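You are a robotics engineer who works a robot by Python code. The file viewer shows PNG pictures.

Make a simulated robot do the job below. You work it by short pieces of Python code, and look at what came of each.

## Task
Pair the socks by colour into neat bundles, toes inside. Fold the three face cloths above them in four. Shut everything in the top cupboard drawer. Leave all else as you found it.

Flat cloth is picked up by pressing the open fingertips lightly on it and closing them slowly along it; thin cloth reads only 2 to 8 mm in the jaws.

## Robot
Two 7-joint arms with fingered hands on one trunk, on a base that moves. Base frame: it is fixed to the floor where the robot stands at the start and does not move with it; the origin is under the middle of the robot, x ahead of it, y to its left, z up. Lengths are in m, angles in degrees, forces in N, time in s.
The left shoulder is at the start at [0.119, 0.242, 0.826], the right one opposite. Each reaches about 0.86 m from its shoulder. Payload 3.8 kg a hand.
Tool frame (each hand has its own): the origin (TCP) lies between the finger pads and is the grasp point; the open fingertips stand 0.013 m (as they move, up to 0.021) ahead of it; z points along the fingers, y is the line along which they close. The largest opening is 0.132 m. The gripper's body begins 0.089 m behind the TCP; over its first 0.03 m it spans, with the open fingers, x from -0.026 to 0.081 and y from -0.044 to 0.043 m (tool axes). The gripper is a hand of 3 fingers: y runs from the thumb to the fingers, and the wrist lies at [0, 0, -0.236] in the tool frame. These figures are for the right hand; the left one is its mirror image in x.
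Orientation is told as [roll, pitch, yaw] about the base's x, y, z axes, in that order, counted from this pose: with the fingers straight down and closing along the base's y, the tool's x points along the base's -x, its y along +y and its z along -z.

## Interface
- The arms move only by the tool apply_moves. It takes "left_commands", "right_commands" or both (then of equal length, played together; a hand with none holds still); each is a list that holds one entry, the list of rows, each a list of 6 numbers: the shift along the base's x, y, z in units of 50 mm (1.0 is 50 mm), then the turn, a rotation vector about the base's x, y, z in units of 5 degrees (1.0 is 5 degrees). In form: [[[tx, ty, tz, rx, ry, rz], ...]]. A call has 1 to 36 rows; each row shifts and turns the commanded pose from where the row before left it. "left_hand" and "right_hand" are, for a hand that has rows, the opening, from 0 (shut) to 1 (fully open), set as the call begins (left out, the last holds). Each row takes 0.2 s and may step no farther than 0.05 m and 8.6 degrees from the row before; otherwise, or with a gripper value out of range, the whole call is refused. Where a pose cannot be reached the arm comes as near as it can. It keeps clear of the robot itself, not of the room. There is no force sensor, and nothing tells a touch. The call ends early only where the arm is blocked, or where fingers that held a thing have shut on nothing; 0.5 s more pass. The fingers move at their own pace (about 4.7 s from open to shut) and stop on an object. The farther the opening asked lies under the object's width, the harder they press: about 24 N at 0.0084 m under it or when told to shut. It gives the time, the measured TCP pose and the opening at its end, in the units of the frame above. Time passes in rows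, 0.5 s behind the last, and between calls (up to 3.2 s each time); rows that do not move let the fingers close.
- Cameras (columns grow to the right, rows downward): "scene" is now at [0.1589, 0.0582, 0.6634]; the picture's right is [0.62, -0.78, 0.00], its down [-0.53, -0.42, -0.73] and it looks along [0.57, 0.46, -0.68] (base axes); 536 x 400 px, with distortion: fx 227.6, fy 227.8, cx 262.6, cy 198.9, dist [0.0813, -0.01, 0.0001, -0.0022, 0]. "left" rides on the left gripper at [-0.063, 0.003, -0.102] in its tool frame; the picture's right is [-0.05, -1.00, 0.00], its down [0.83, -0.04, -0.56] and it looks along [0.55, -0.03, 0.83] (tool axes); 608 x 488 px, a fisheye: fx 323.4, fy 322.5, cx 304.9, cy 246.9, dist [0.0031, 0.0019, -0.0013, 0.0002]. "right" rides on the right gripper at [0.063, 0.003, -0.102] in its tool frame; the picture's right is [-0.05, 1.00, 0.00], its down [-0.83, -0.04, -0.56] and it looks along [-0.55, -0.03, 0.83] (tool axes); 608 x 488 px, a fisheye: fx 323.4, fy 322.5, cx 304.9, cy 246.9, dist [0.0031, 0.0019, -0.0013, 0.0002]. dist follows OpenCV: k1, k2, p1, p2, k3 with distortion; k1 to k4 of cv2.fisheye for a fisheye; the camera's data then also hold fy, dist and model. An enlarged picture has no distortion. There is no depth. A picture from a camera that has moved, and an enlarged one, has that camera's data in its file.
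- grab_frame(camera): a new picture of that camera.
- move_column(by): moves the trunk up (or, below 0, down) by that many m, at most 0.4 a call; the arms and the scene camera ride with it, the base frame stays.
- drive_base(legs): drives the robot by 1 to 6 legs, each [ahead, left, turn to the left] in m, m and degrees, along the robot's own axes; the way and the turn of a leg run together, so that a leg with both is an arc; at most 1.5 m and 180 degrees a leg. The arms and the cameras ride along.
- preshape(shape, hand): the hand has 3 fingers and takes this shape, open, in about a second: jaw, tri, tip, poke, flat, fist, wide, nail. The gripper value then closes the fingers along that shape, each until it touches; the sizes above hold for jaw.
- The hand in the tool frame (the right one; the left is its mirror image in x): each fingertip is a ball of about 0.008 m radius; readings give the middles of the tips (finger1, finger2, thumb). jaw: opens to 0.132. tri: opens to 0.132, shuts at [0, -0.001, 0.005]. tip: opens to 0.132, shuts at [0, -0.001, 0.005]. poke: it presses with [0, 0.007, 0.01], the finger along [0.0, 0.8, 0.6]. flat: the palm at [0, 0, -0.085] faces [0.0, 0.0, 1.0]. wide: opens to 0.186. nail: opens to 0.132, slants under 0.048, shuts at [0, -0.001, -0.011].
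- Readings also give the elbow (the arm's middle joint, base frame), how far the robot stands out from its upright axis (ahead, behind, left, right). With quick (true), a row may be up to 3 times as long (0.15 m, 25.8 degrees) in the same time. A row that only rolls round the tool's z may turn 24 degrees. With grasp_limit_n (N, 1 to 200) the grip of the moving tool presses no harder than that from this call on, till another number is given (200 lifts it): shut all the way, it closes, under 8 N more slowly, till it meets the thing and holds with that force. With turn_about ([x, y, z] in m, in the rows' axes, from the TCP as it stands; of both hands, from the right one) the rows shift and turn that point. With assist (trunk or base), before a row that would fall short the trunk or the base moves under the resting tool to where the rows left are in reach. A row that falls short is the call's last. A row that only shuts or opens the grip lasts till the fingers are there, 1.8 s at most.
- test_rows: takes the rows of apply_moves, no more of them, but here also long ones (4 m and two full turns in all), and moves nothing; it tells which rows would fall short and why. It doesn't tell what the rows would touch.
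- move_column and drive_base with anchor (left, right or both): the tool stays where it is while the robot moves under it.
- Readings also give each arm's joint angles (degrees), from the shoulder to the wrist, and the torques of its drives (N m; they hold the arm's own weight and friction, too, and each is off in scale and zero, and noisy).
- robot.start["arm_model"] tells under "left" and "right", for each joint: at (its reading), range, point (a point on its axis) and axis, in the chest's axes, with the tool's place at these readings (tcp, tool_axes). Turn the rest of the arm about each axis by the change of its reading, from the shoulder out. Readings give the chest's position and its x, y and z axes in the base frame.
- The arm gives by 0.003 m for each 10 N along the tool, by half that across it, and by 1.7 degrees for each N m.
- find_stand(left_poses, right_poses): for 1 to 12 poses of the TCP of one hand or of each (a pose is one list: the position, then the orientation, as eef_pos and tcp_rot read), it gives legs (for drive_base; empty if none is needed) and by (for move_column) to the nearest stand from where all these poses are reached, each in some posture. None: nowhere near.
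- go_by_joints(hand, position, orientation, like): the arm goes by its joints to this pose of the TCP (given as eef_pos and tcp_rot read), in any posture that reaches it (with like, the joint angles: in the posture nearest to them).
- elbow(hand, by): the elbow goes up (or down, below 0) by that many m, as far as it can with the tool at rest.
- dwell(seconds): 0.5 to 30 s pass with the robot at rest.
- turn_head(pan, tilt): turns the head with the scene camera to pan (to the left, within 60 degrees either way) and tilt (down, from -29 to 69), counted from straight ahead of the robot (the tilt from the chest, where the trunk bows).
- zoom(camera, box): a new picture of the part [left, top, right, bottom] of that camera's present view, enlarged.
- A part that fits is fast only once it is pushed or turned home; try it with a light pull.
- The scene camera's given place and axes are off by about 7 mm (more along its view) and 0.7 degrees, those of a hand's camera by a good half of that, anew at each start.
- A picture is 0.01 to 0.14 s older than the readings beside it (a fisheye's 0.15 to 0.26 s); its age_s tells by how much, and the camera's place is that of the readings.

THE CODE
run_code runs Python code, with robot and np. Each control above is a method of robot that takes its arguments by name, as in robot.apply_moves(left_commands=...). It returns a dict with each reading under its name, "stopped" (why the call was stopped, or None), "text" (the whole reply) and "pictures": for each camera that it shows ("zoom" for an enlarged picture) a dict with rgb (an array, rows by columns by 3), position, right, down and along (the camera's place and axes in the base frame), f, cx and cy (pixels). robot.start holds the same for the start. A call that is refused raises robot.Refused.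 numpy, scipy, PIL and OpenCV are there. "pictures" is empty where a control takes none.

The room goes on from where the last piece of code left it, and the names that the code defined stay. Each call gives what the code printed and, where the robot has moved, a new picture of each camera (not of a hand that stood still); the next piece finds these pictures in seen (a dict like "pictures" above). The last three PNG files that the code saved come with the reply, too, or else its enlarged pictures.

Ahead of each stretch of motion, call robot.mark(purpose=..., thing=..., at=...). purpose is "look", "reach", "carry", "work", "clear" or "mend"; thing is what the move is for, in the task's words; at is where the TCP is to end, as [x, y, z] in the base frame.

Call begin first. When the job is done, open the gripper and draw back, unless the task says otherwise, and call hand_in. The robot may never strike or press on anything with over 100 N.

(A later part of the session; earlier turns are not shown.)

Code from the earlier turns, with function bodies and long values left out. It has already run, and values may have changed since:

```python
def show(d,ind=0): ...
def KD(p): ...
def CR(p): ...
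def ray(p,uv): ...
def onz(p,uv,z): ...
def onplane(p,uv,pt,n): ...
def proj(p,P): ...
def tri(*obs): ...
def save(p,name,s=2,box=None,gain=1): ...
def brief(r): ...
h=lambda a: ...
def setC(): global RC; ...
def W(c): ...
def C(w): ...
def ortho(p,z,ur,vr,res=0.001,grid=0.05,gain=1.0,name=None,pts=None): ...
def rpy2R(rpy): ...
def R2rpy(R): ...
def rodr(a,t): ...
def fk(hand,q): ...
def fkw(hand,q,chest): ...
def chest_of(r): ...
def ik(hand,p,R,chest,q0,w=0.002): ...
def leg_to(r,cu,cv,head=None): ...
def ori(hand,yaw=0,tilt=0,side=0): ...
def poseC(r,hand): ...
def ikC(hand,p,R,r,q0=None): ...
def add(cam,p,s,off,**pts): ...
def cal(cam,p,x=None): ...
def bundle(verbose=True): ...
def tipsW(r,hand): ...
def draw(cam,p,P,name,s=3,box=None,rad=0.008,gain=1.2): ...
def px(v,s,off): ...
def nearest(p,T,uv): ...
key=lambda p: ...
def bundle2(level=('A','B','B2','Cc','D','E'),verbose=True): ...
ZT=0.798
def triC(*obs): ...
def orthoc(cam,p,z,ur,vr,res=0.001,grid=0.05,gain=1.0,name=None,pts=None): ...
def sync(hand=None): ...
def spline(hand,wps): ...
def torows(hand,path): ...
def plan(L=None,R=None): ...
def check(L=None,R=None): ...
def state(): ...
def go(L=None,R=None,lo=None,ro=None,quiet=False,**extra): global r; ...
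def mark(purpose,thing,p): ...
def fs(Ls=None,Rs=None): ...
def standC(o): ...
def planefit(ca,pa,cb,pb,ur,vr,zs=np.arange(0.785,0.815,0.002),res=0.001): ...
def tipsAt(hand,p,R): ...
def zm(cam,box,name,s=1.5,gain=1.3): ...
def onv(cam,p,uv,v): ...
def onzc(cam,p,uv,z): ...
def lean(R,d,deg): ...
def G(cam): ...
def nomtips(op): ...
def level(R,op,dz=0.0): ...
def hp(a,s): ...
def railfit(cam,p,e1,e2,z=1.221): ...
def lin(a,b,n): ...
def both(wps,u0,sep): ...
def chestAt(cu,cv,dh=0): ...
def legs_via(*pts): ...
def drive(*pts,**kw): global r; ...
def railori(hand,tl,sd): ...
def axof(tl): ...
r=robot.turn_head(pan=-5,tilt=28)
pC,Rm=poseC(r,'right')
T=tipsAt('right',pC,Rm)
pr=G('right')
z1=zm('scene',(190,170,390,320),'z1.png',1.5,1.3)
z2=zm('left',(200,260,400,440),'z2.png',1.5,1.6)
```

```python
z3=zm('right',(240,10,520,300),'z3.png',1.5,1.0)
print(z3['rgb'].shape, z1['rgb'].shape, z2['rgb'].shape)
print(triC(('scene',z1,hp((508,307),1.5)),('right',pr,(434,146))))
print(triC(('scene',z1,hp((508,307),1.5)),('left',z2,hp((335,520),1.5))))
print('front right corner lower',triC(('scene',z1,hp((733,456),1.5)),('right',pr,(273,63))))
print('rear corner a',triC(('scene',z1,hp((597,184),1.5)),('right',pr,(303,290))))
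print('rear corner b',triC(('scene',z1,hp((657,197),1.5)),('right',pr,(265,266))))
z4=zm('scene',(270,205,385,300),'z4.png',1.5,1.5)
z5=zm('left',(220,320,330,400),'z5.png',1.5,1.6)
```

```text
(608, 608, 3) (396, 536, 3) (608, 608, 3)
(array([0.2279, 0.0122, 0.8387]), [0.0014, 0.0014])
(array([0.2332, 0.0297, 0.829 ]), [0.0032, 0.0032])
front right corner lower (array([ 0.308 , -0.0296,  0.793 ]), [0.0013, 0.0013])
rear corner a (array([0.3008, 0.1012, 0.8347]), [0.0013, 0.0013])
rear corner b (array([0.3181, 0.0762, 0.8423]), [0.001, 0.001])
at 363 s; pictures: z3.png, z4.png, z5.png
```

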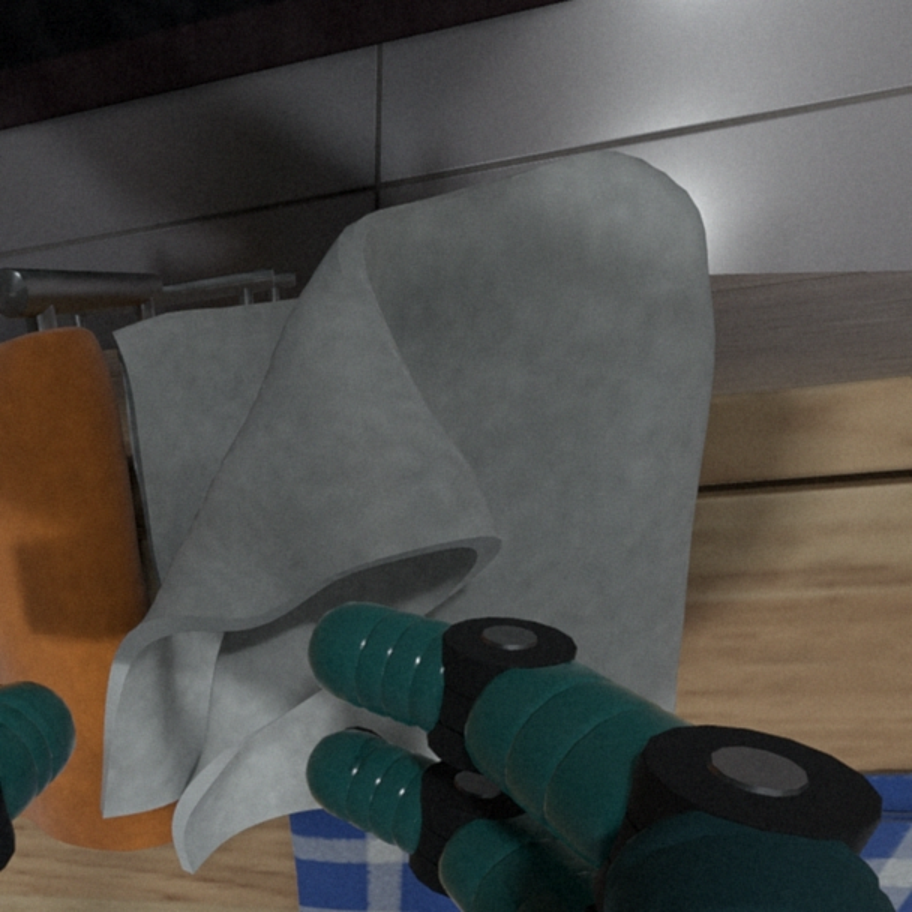

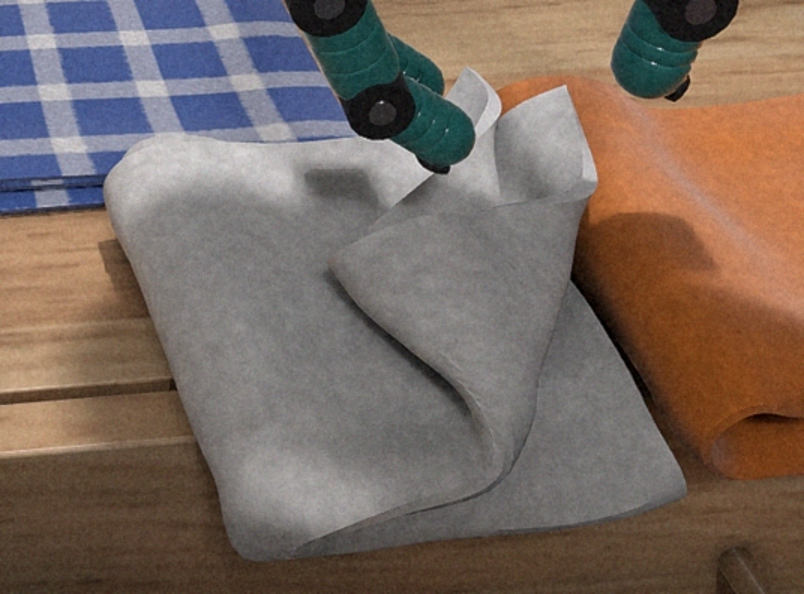

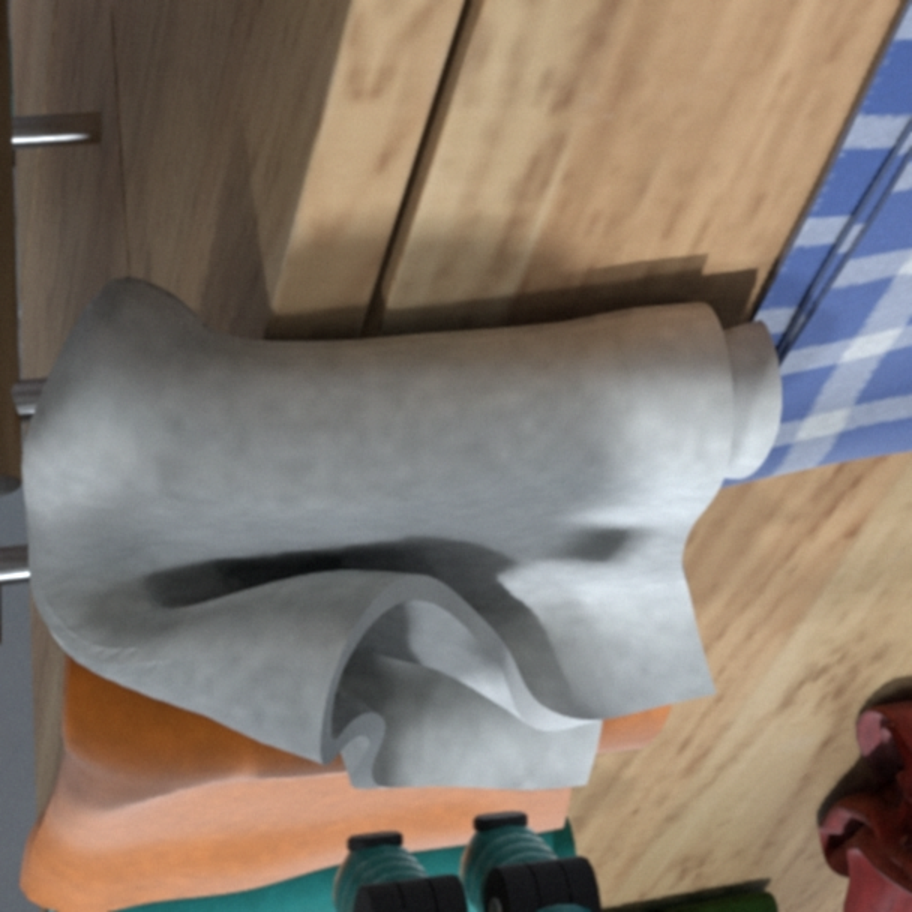

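```python
print([ (j['range']) for j in robot.start['arm_model']['right']['joints']] if 'joints' in robot.start['arm_model']['right'] else robot.start['arm_model']['right'])
def tcp_for_fingers(R,op,f):  # TCP so that the middle of the two fingertips is at f
    T=nomtips(op)@R.T; return np.array(f)-T[:2].mean(0)
Rs=ori('right',-15,0,28)
p0=tcp_for_fingers(Rs,0.05,(0.207,0.018,0.829)); print(p0,(nomtips(0.05)@Rs.T+p0).round(4))
check(None,[(6,p0+[0.003,0,0.028],ori('right',-12,0,22)),(11,p0,Rs)])
```

```text
{'at': [106.86, 43.39, -59.44, 105.9, 75.11, -101.08, -7.19], 'range': [[-66.0, 170.0], [-23.0, 147.0], [-147.0, 147.0], [2.0, 144.0], [-164.0, 164.0], [-115.0, 115.0], [-172.0, 172.0]], 'point': [[0.02, -0.1739, 0.0], [0.0395, -0.2351, 0.0251], [0.1226, -0.2685, 0.0618], [0.3228, -0.3193, 0.1575], [0.3464, -0.2289, 0.1924], [0.3408, -0.0318, 0.2379], [0.3776, -0.0322, 0.1971]], 'axis': [[0.0, -0.9553, 0.2955], [0.2901, -0.2828, -0.9143], [0.8587, -0.3448, 0.3791], [-0.4646, -0.2115, 0.8599], [-0.0273, 0.974, 0.2248], [0.736, -0.1326, 0.6638], [0.669, -0.0071, -0.7432]], 'slides': [False, False, False, False, False, False, False], 'tcp': [0.499, -0.0335, 0.0623], 'tool_axes': [[-0.7432, 0.0075, -0.6691], [0.0103, 1.0, -0.0002], [0.669, -0.0071, -0.7432]]}
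[0.2331 0.0094 0.8485] [[0.2043 0.0064 0.8275]
 [0.2097 0.0296 0.8305]
 [0.264  0.0006 0.8602]]
right_commands 11 max step 0.011 m 2.7 deg
every row is in reach
right fingertips at the last pose, as now bent (base frame): [[0.511, 0.148, 0.831], [0.522, 0.17, 0.834], [0.558, 0.134, 0.858]]
at 363 s; pictures: scene
```

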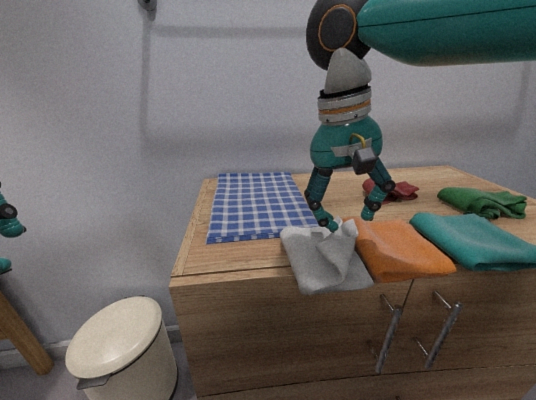

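```python
def ys(hand,yaw,side):  # lean along the closing line
    return rodr([0,0,1],np.radians(yaw))@ori(hand,0,0,side)
Rs=ys('right',-6,28)
p0=tcp_for_fingers(Rs,0.05,(0.208,0.009,0.829)); print(p0,(nomtips(0.05)@Rs.T+p0).round(4))
mark('mend','grey face cloth',p0)
go(None,[(6,p0+[0.005,0.003,0.026],ys('right',-6,22)),(11,p0,Rs)],ro=0.05)
pr=G('right'); ps=G('scene'); pl=G('left')
z3=zm('right',(240,10,520,300),'z3.png',1.3,1.1)
z4=zm('scene',(270,205,385,300),'z4.png',1.5,1.5)
z5=zm('left',(220,320,330,400),'z5.png',1.3,1.6)
```

```text
[0.2349 0.0062 0.849 ] [[ 0.2067 -0.0029  0.829 ]
 [ 0.2093  0.0209  0.829 ]
 [ 0.2667  0.0028  0.8613]]
left C [-0.1392 -0.0302  0.9204] off mm [ 0.8 -0.2  0.4] deg [ 0.1 -0.1  0.2] open 0.0355 q [76, 84, -78, 123, 81, -58, -110]
   tips [[-0.145, -0.0549, 0.9074], [-0.1218, -0.0523, 0.9129], [-0.1435, -0.0034, 0.923]] tq [10.27, 5.92, 5.64, 0.42, -0.09, 0.22, 0.02]
right C [0.2353 0.0057 0.8493] off mm [ 0.4 -0.5  0.3] deg [ 0.1 -0.  -0.1] open 0.0503 q [85, 26, -84, 77, 76, -103, -15]
   tips [[0.2073, -0.0023, 0.8292], [0.2101, 0.0195, 0.8294], [0.2674, 0.0026, 0.8629]] tq [10.13, 6.05, 4.5, 0.14, -0.19, -0.37, -0.62]
t 365.7 stopped None
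at 366 s; pictures: scene, right, z3.png, z4.png, z5.png
```

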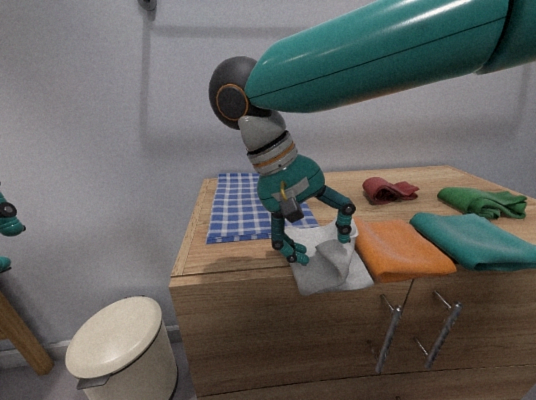

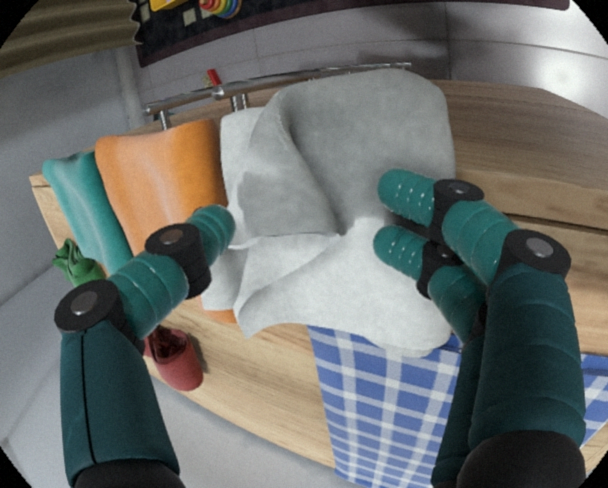

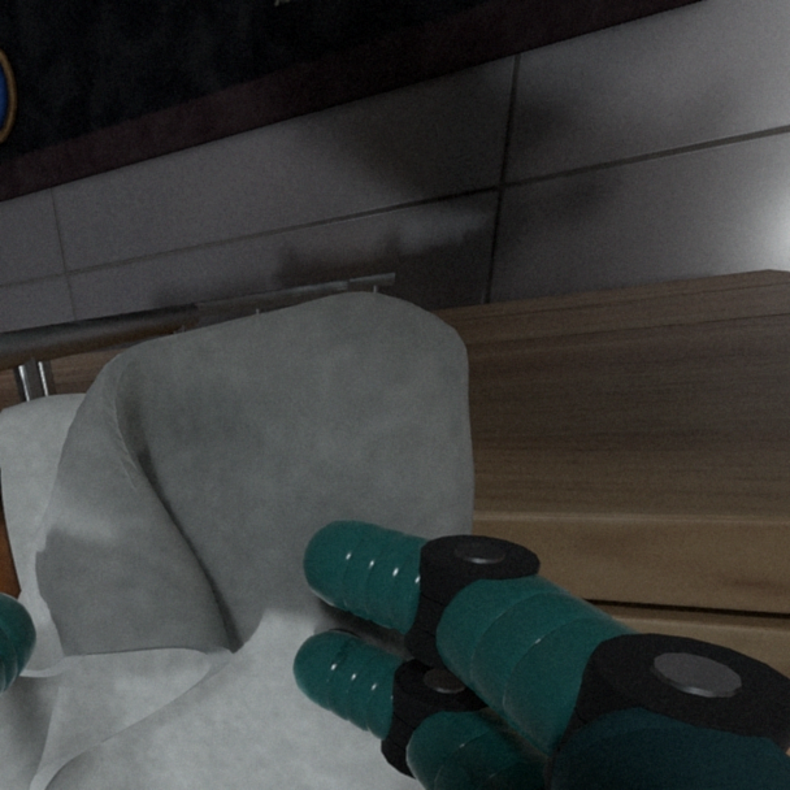

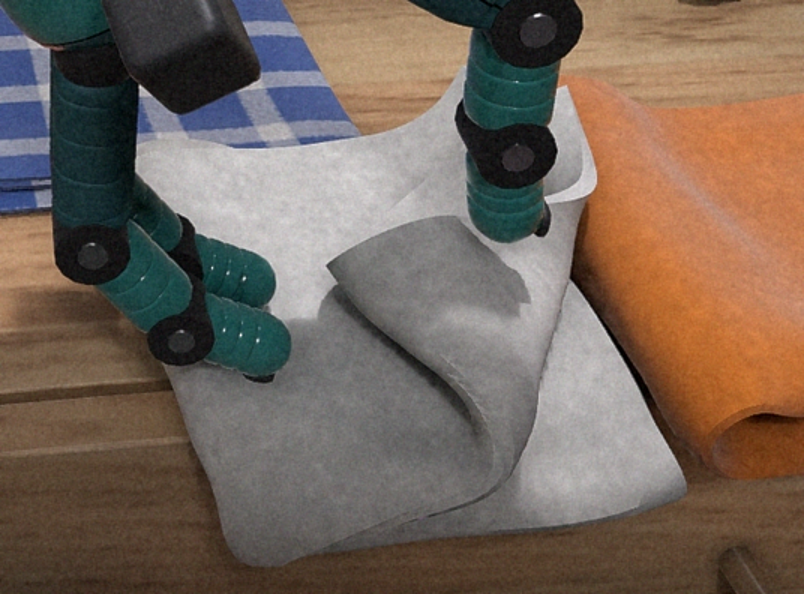

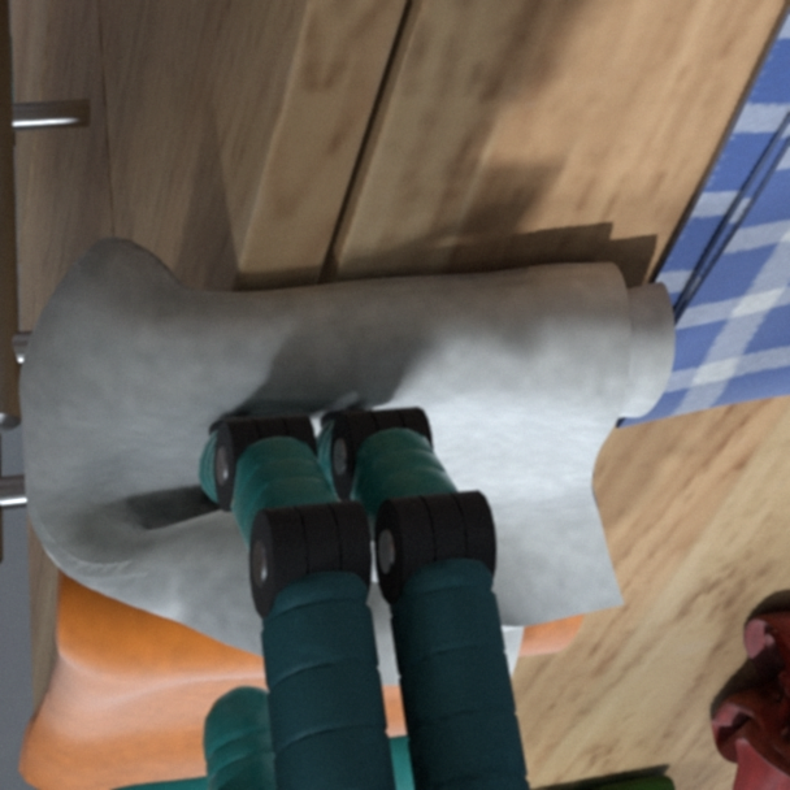

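```python
F=lambda f,R=Rs,op=0.05: tcp_for_fingers(R,op,f)
go(None,[(4,F((0.228,0.008,0.828)),Rs),(9,F((0.250,0.004,0.839)),Rs)])
pr=G('right'); ps=G('scene'); pl=G('left')
z4=zm('scene',(270,205,385,300),'z4.png',1.5,1.5)
```

```text
left C [-0.1392 -0.0302  0.9204] off mm [ 0.8 -0.2  0.4] deg [ 0.1 -0.1  0.3] open 0.0355 q [76, 84, -78, 123, 81, -58, -110]
   tips [[-0.1449, -0.0549, 0.9074], [-0.1218, -0.0523, 0.9129], [-0.1435, -0.0034, 0.923]] tq [10.63, 6.22, 5.55, 0.64, -0.09, 0.21, 0.02]
right C [0.2772 0.0011 0.8599] off mm [ 0.3 -0.   0.9] deg [ 0.1  0.1 -0.1] open 0.0503 q [84, 34, -83, 84, 76, -103, -16]
   tips [[0.2491, -0.0069, 0.8399], [0.252, 0.0149, 0.8401], [0.3093, -0.002, 0.8734]] tq [10.34, 6.2, 4.66, -0.14, -0.05, -0.36, -0.52]
t 367.8 stopped None
at 368 s; pictures: scene, right, z4.png
```

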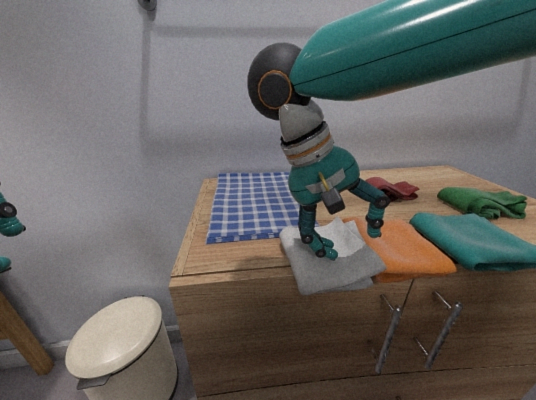

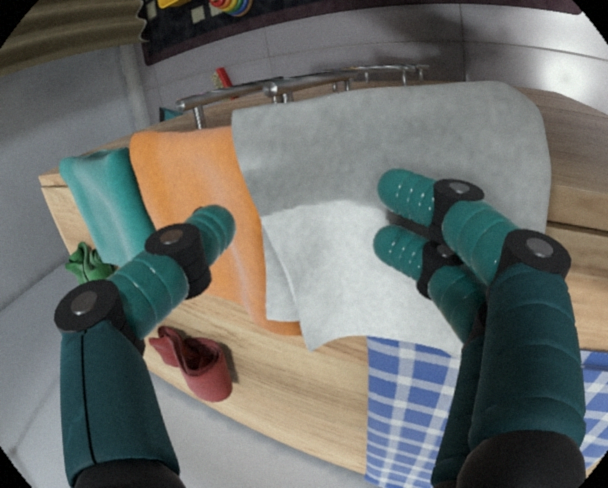

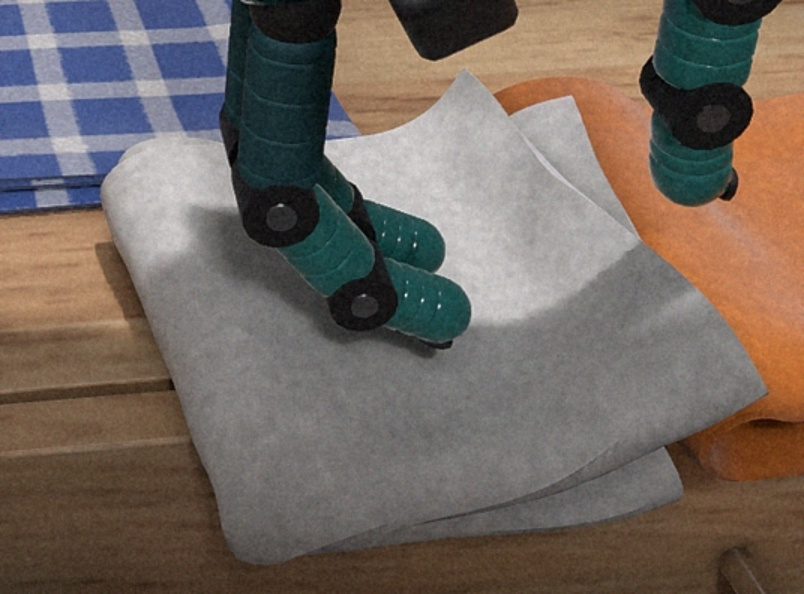

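```python
orthoc('left',pl,0.0,(-0.6,1.3),(-1.4,0.2),0.002,0.1,2.2,'fl.png')
print(r['text'])
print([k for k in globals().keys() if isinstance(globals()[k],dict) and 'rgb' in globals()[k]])
import os; print(os.listdir('.'))
```

```text
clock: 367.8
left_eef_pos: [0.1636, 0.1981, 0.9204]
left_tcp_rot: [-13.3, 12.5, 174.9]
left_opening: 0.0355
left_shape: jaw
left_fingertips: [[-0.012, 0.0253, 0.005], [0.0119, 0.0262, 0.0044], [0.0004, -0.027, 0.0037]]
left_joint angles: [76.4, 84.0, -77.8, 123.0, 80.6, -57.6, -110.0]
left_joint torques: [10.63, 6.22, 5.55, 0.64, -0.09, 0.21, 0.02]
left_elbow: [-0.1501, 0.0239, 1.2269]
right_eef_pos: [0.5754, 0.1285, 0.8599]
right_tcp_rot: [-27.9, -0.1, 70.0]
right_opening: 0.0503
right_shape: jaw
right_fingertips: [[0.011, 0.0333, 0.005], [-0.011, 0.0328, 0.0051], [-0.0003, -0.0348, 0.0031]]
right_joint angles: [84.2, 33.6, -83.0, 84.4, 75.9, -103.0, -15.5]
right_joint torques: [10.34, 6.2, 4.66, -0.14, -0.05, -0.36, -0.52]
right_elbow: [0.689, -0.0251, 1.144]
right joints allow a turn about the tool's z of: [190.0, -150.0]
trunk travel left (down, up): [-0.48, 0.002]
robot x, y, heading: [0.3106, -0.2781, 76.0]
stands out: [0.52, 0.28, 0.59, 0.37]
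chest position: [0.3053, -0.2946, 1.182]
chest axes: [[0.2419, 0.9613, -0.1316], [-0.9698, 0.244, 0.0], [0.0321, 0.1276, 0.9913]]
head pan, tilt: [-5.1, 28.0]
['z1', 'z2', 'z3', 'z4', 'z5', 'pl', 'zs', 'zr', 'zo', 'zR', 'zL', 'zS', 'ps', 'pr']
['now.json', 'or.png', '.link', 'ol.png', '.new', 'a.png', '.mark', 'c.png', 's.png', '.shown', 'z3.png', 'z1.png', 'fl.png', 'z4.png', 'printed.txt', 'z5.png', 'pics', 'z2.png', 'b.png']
at 368 s; pictures: fl.png
```

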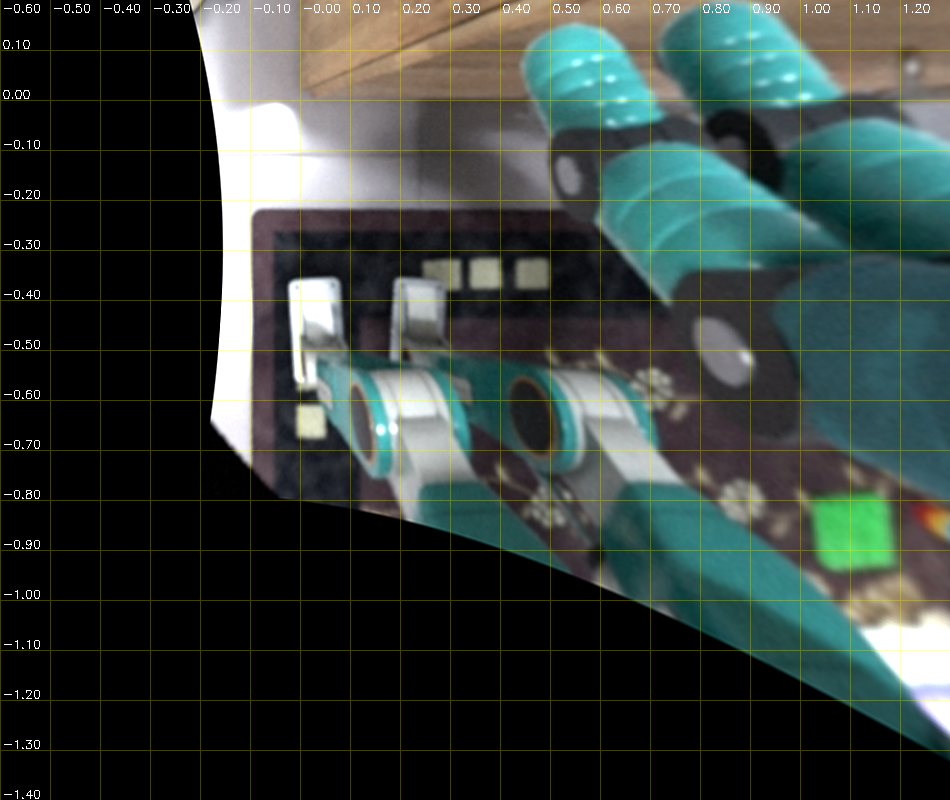

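```python
mark('clear','grey face cloth',(0.33,-0.07,0.90))
R=[(5,(0.282,-0.008,0.892),ys('right',4,20)),(18,(0.335,-0.07,0.90),ori('right',80,25,0))]
check(None,R)
go(None,R,ro=0.05)
ps=G('scene'); pr=G('right'); pl=G('left')
z1=zm('scene',(250,160,536,330),'z1.png',1.8,1.3)
orthoc('right',pr,ZT+0.012,(0.10,0.50),(-0.08,0.18),0.0005,0.02,0.9,'or.png')
```

```text
right_commands 18 max step 0.010 m 8.1 deg
every row is in reach
right fingertips at the last pose, as now bent (base frame): [[0.613, 0.016, 0.881], [0.591, 0.025, 0.883], [0.628, 0.075, 0.91]]
left C [-0.1392 -0.0303  0.9203] off mm [ 0.8 -0.3  0.3] deg [ 0.1 -0.1  0.3] open 0.0355 q [76, 84, -78, 123, 80, -58, -110]
   tips [[-0.1449, -0.055, 0.9073], [-0.1218, -0.0524, 0.9128], [-0.1435, -0.0035, 0.9229]] tq [10.94, 5.88, 5.6, 0.6, -0.08, 0.22, 0.0]
right C [ 0.3352 -0.0701  0.8998] off mm [ 0.2 -0.1 -0.2] deg [-0.3  0.  -0.1] open 0.0503 q [80, 75, -88, 138, 51, -70, -79]
   tips [[0.3402, -0.0996, 0.8807], [0.3186, -0.0956, 0.8825], [0.341, -0.0377, 0.9113]] tq [6.08, 7.36, 3.76, 0.54, -0.4, -0.05, -0.54]
t 371.7 stopped None
at 372 s; pictures: scene, right, z1.png, or.png
```

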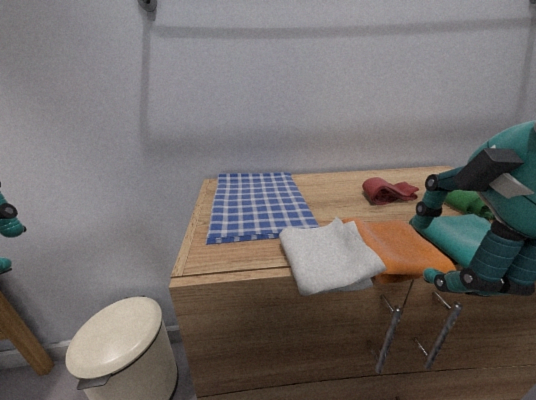

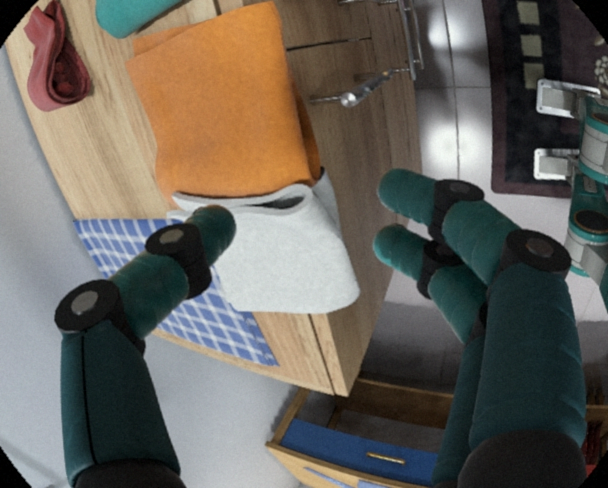

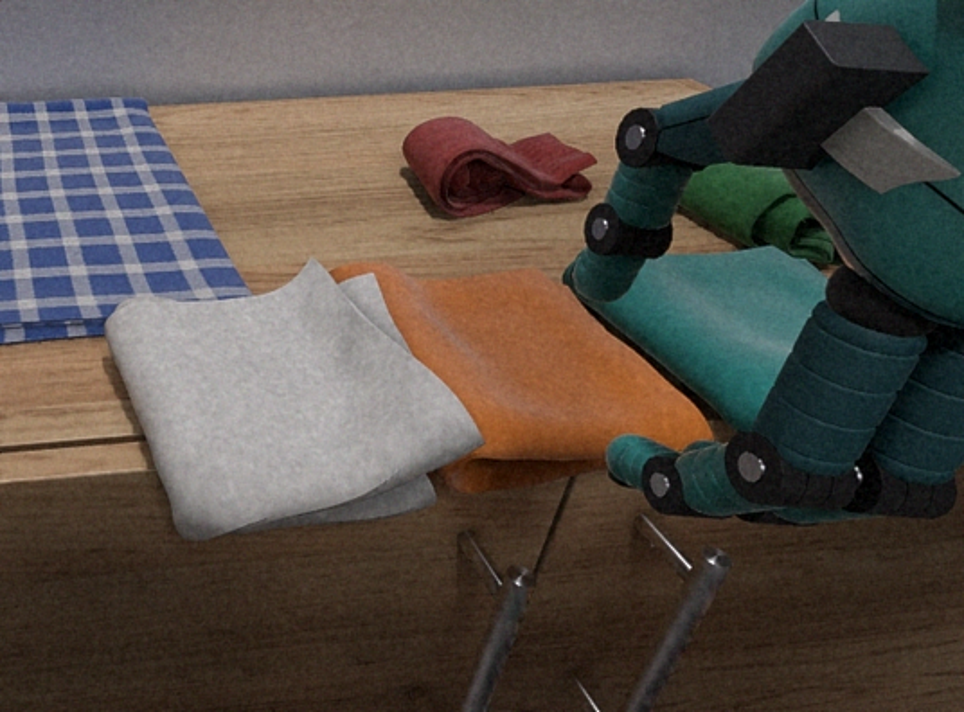

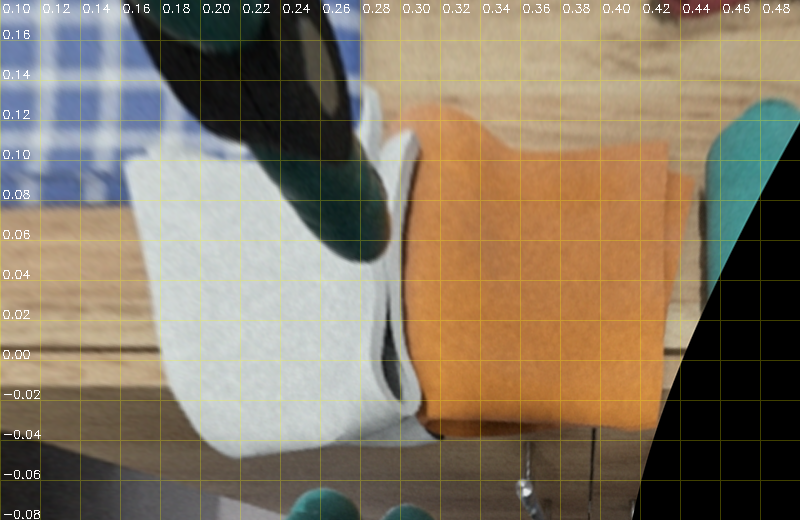

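```python
pr_a=pr; ps_a=ps
print('upper FR',triC(('scene',z1,hp((483,440),1.8)),('right',pr,(311,187))))
print('lower FR',triC(('scene',z1,hp((437,504),1.8)),('right',pr,(325,168))))
mark('reach','top cupboard drawer',(0.40,-0.19,0.90))
drive((0.185,-0.58,0))
r=robot.turn_head(pan=-17,tilt=36); sync(); state()
ps=G('scene'); save(ps,'s.png',2,gain=1.3)
```

```text
upper FR (array([ 0.3155, -0.0355,  0.8301]), [0.003, 0.003])
lower FR (array([ 0.3097, -0.0271,  0.7862]), [0.0021, 0.0021])
base [ 0.184 -0.581  0.   ] -0.1 None
left C [-0.0736 -0.1553  0.9204] off mm [0. 0. 0.] deg [0. 0. 0.] open 0.0355 q [76, 84, -78, 123, 80, -58, -110]
   tips [[-0.0793, -0.18, 0.9074], [-0.0562, -0.1774, 0.9129], [-0.078, -0.1286, 0.923]] tq [10.66, 6.44, 5.46, 0.46, -0.1, 0.22, 0.02]
right C [ 0.4007 -0.1943  0.8998] off mm [0. 0. 0.] deg [0. 0. 0.] open 0.0503 q [80, 75, -88, 138, 51, -70, -79]
   tips [[0.4057, -0.2238, 0.8807], [0.3841, -0.2197, 0.8825], [0.4066, -0.1619, 0.9113]] tq [5.84, 6.59, 3.85, 0.78, -0.48, -0.08, -0.56]
t 374.8 stopped None
at 375 s; pictures: scene, right, left, s.png
```

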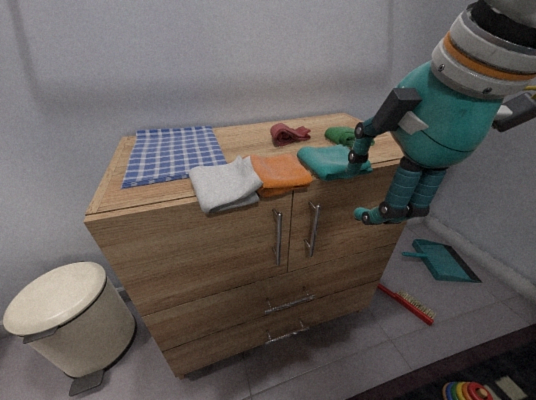

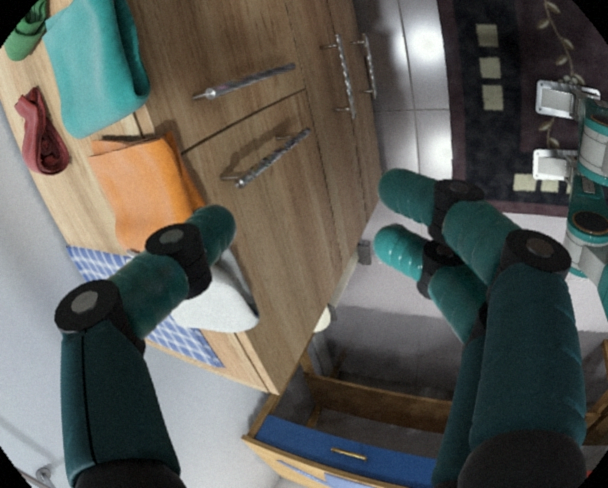

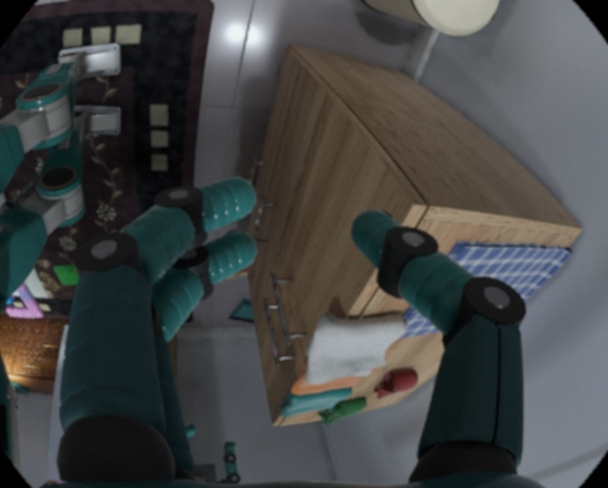

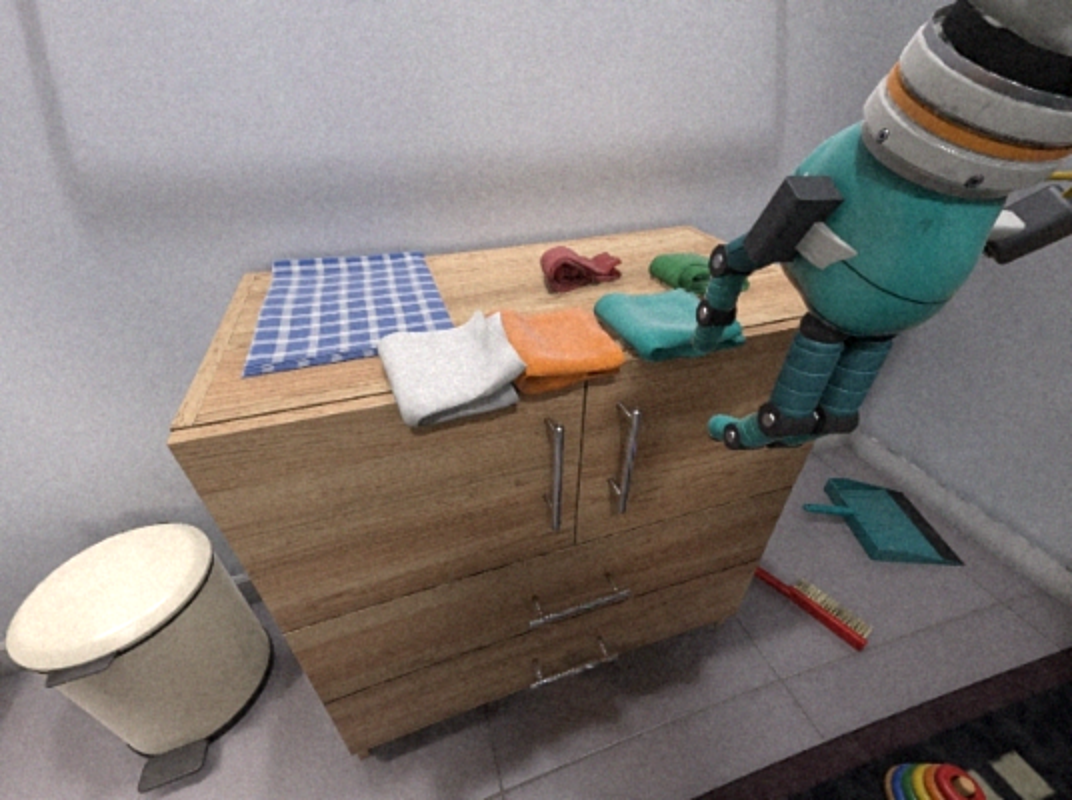

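```python
pr=G('right')
z1=zm('scene',(240,260,340,355),'z1.png',1.5,1.6)
z2=zm('right',(300,15,400,135),'z2.png',1.5,1.4)
z3=zm('scene',(255,105,390,190),'z3.png',1.8,1.3)
zb=z3
for px in [(288,632),(325,698),(358,752)]: print('left edge',onv('scene',ps,h(px),-0.003).round(3))
for px in [(576,544),(576,590),(790,487),(765,558)]: print(onv('scene',ps,h(px),-0.003).round(3))
```

```text
left edge [[ 0.005 -0.003  0.487]]
left edge [[ 0.005 -0.003  0.304]]
left edge [[ 0.01  -0.003  0.098]]
[[ 0.397 -0.003  0.486]]
[[ 0.403 -0.003  0.364]]
[[ 0.785 -0.003  0.479]]
[[ 0.803 -0.003  0.277]]
at 375 s; pictures: z1.png, z2.png, z3.png
```

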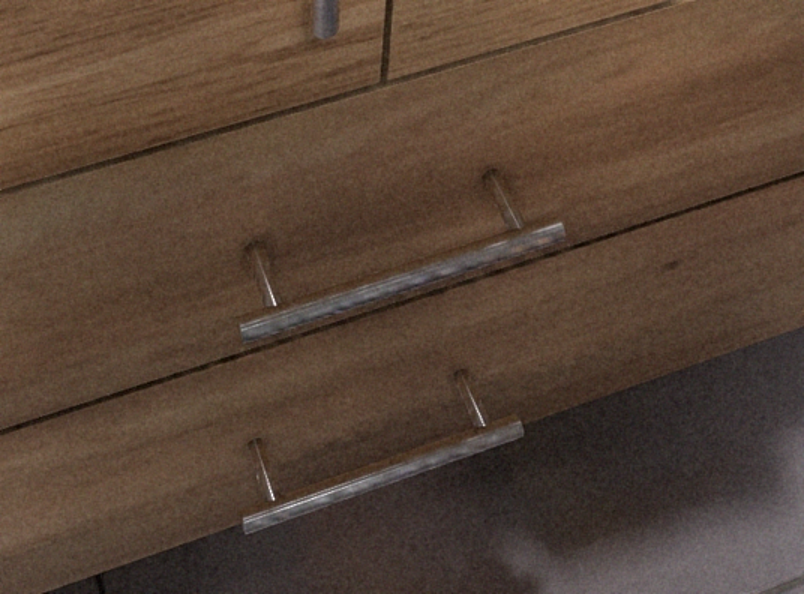

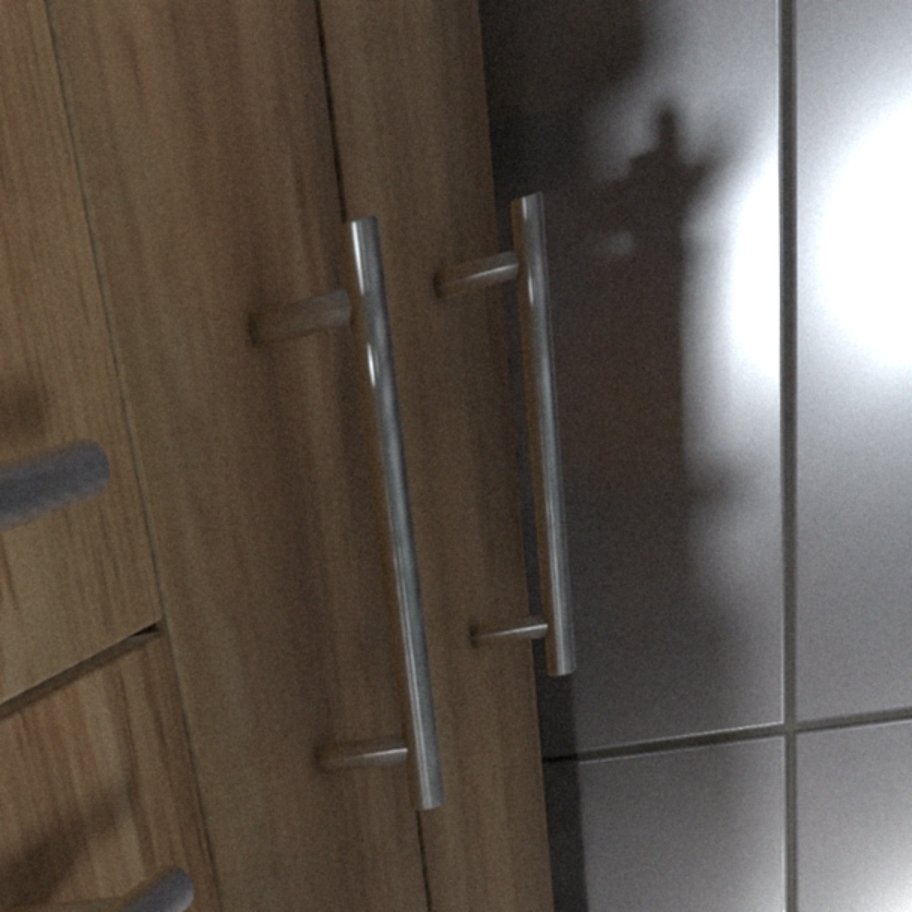

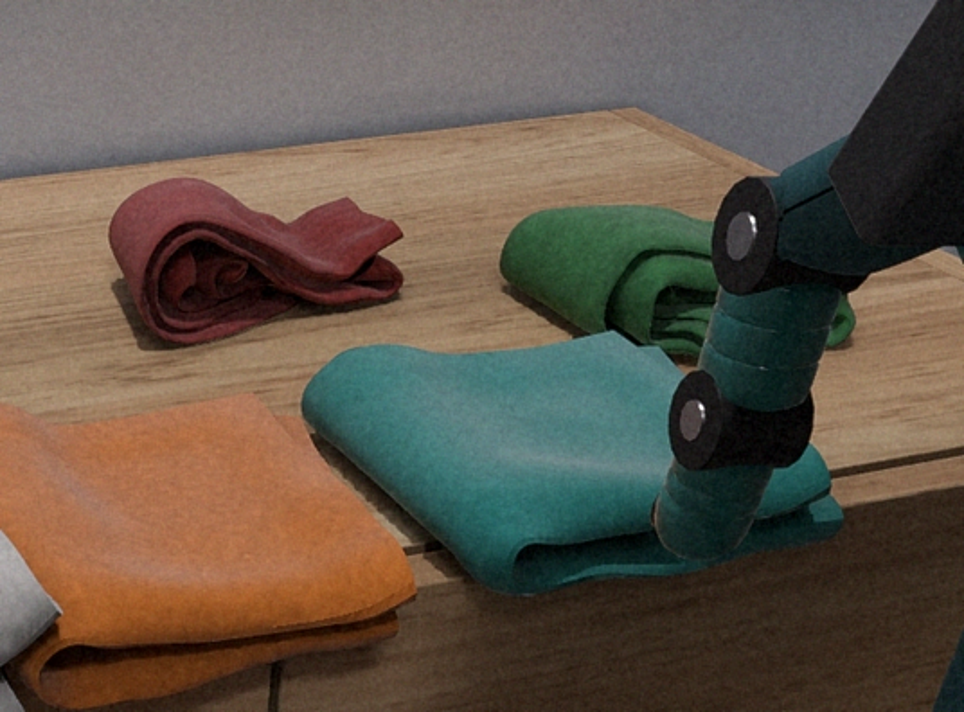

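```python
for nm,a,b in [('left end',(242,335),(429,806)),('right end',(563,234),(361,219)),('left post',(255,246),(325,757)),('right post',(492,175),(260,324)),('door gap',(384,82),(158,625))]:
    print(nm,triC(('scene',z1,hp(a,1.5)),('right',z2,hp(b,1.5))))
print(onv('right',z2,hp((325,757),1.5),-0.003),onv('scene',z1,hp((255,246),1.5),-0.003),onv('scene',z1,hp((492,175),1.5),-0.003))
print(onv('scene',z1,hp((200,366),1.5),-0.003),onv('scene',z1,hp((384,82),1.5),-0.003))
print(robot.move_column.__doc__)
```

```text
left end (array([ 0.3131, -0.0406,  0.3734]), [0.0018, 0.0018])
right end (array([ 0.4831, -0.0415,  0.3696]), [0.0029, 0.0029])
left post (array([ 0.3339, -0.0027,  0.3742]), [0.004, 0.004])
right post (array([ 0.4641, -0.0028,  0.3708]), [0.0046, 0.0046])
door gap (array([0.3985, 0.0021, 0.473 ]), [0.002, 0.002])
[[ 0.3339 -0.003   0.3648]] [[ 0.3312 -0.003   0.3821]] [[ 0.4595 -0.003   0.3795]]
[[ 0.3004 -0.003   0.286 ]] [[ 0.3945 -0.003   0.4839]]
None
at 375 s; pictures: none, as the robot has not moved
```

```python
Rh=ori('right',90,58,0)
mark('reach','top cupboard drawer',(0.41,-0.04,0.373))
R=[(6,(0.404,-0.165,0.80),ori('right',86,42,0)),(12,(0.41,-0.125,0.675),Rh)]
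check(None,R)
go(None,R,ro=0.045,quiet=True)
r=robot.move_column(by=-0.22); sync(); state()
print(r['text'])
ps=G('scene'); save(ps,'s.png',2,gain=1.3)
```

```text
right_commands 12 max step 0.029 m 4.0 deg
every row is in reach
right fingertips at the last pose, as now bent (base frame): [[0.683, -0.041, 0.644], [0.659, -0.036, 0.644], [0.679, -0.005, 0.702]]
left C [-0.0733 -0.1557  0.7014] off mm [0. 0. 0.] deg [0. 0. 0.] open 0.0355 q [66, 99, -38, 139, 78, -63, -104]
   tips [[-0.079, -0.1803, 0.6884], [-0.0559, -0.1777, 0.6939], [-0.0777, -0.1289, 0.704]] tq [6.03, 9.21, 4.6, 0.44, -0.22, 0.22, 0.02]
right C [ 0.4107 -0.1252  0.4561] off mm [0. 0. 0.] deg [0. 0. 0.] open 0.0456 q [39, 54, -62, 110, -39, -61, -78]
   tips [[0.4223, -0.1379, 0.4283], [0.3987, -0.1367, 0.4282], [0.4112, -0.1056, 0.4811]] tq [1.43, 7.45, 2.14, 3.42, -1.03, -0.08, -0.38]
t 380.6 stopped None
clock: 380.6
left_eef_pos: [0.1974, 0.0605, 0.7014]
left_tcp_rot: [-13.2, 12.4, 175.0]
left_opening: 0.0355
left_shape: jaw
left_fingertips: [[-0.012, 0.0253, 0.005], [0.0119, 0.0262, 0.0044], [0.0004, -0.027, 0.0037]]
left_joint angles: [65.6, 99.0, -38.3, 139.0, 77.7, -63.2, -103.5]
left_joint torques: [6.03, 9.21, 4.6, 0.44, -0.22, 0.22, 0.02]
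left_elbow: [-0.1339, -0.084, 0.986]
right_eef_pos: [0.6746, -0.0262, 0.4561]
right_tcp_rot: [-58.2, 0.0, 166.1]
right_opening: 0.0456
right_shape: jaw
right_fingertips: [[0.0116, 0.0303, 0.0039], [-0.012, 0.0298, 0.0049], [0.0005, -0.0316, 0.0035]]
right_joint angles: [38.6, 54.2, -62.0, 109.8, -39.4, -61.2, -77.6]
right_joint torques: [1.43, 7.45, 2.14, 3.42, -1.03, -0.08, -0.38]
right_elbow: [0.8351, -0.3769, 0.7281]
trunk travel left (down, up): [-0.26, 0.221]
robot x, y, heading: [0.3451, -0.4144, 76.0]
stands out: [0.49, 0.3, 0.61, 0.54]
chest position: [0.3582, -0.3561, 0.9649]
chest axes: [[0.1993, 0.7969, -0.5703], [-0.9701, 0.2426, 0.0], [0.1384, 0.5533, 0.8214]]
head pan, tilt: [-17.1, 35.9]
at 381 s; pictures: scene, right, left, s.png
```

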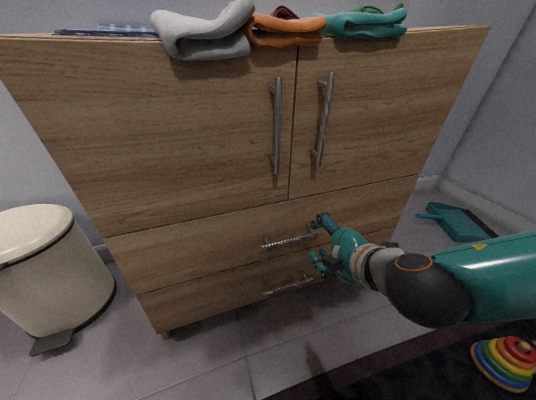

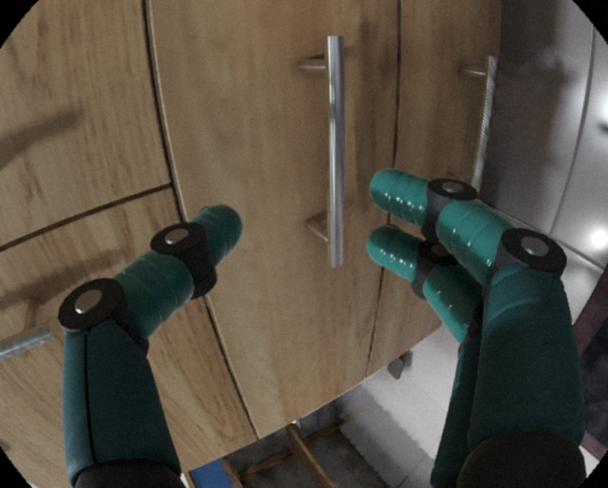

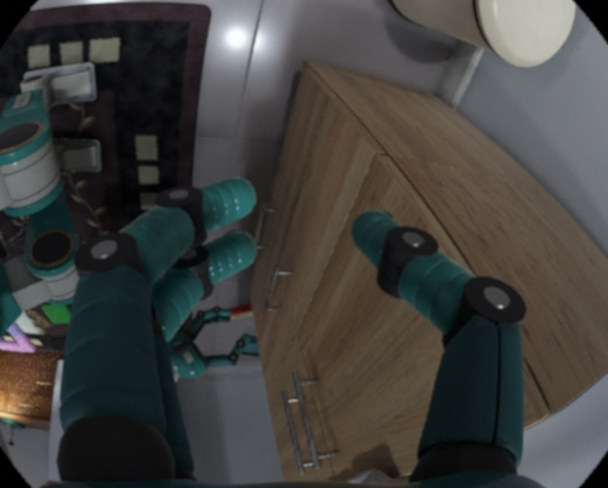

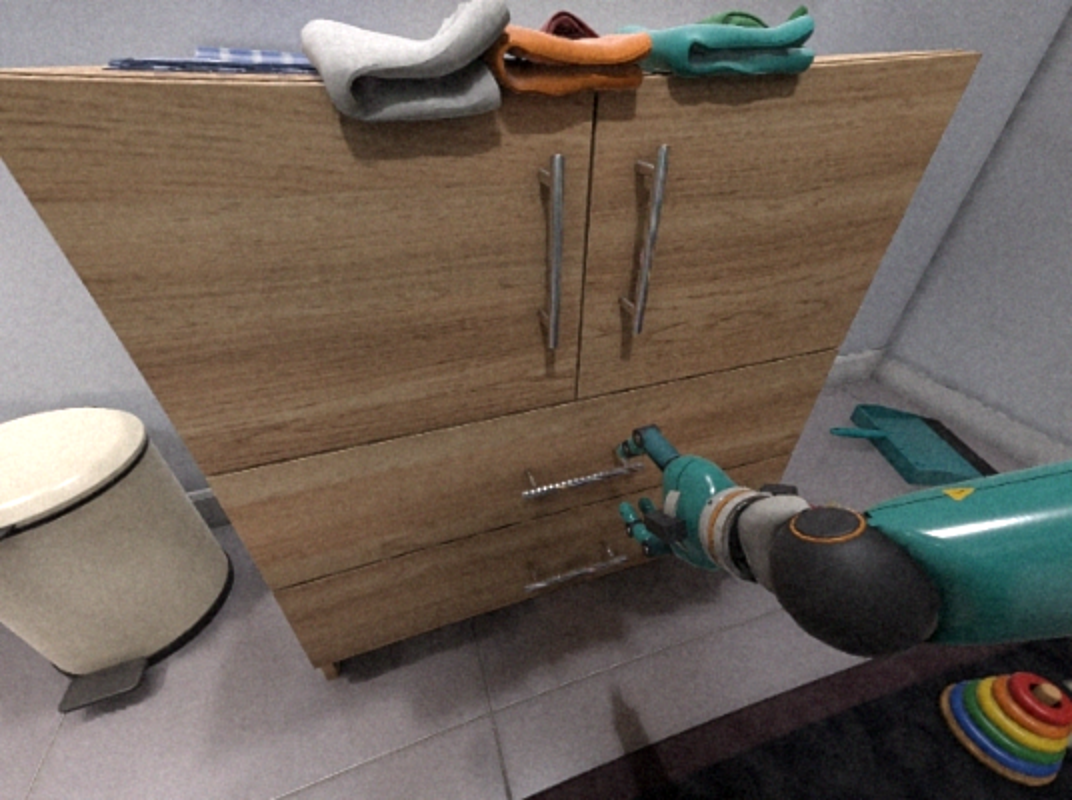

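```python
pr=G('right')
print(triC(('right',pr,(336,266)),('right',z2,hp((429,806),1.5)),('scene',ps,h((524,496)))))
print(triC(('right',pr,(335,37)),('right',z2,hp((361,219),1.5)),('scene',ps,h((641,467)))))
print(onv('right',pr,(336,266),-0.041),onv('right',pr,(335,37),-0.041),onv('right',pr,(310,221),-0.003),onv('right',pr,(301,66),-0.003))
a=onv('right',pr,(329,130),-0.041)[0];b=onv('right',pr,(344,130),-0.041)[0]; print(a,b)
Rh=ori('right',90,64,0)
check(None,[(5,(0.405,-0.075,0.395),Rh),(9,(0.405,-0.036,0.371),Rh),(28,(0.405,-0.306,0.371),Rh)])
```

```text
(array([ 0.3134, -0.0456,  0.383 ]), [0.0018, 0.0027, 0.0018])
(array([ 0.48  , -0.0436,  0.3776]), [0.0012, 0.0051, 0.004])
[[ 0.3065 -0.041   0.3785]] [[ 0.4792 -0.041   0.3765]] [[ 0.3314 -0.003   0.3781]] [[ 0.4601 -0.003   0.3788]]
[ 0.4186 -0.041   0.3835] [ 0.4167 -0.041   0.3712]
right_commands 28 max step 0.021 m 1.7 deg
every row is in reach
right fingertips at the last pose, as now bent (base frame): [[0.635, -0.211, 0.341], [0.612, -0.205, 0.341], [0.63, -0.182, 0.397]]
at 381 s; pictures: scene
```

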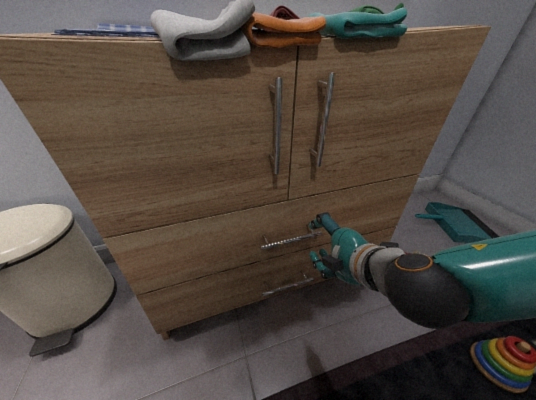

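```python
bar=np.array([0.400,-0.042,0.378]); pg=bar+0.004*Rh[:,2]
mark('reach','top cupboard drawer',pg)
go(None,[(6,pg-0.04*Rh[:,2],Rh),(11,pg,Rh)],ro=0.04,quiet=True)
go(None,[(2,None,None)],ro=0,grasp_limit_n=30)
```

```text
left C [-0.0732 -0.1553  0.7002] off mm [ 0.1  0.3 -1.2] deg [-0.1 -0.  -0. ] open 0.0355 q [66, 99, -38, 139, 78, -63, -104]
   tips [[-0.0789, -0.18, 0.6873], [-0.0558, -0.1774, 0.6928], [-0.0776, -0.1286, 0.7027]] tq [6.59, 9.85, 4.95, 0.77, -0.09, 0.23, 0.01]
right C [ 0.4    -0.0329  0.376 ] off mm [ 0.   5.5 -0.2] deg [ 0.  -0.1 -0. ] open 0.002 q [48, 38, -62, 74, -54, -47, -62]
   tips [[0.4123, -0.031, 0.3741], [0.3885, -0.0306, 0.3736], [0.3999, -0.029, 0.3819]] tq [0.69, 5.97, 0.12, 2.79, -0.11, -0.16, -0.57]
t 386.0 stopped None
at 386 s; pictures: scene, right
```

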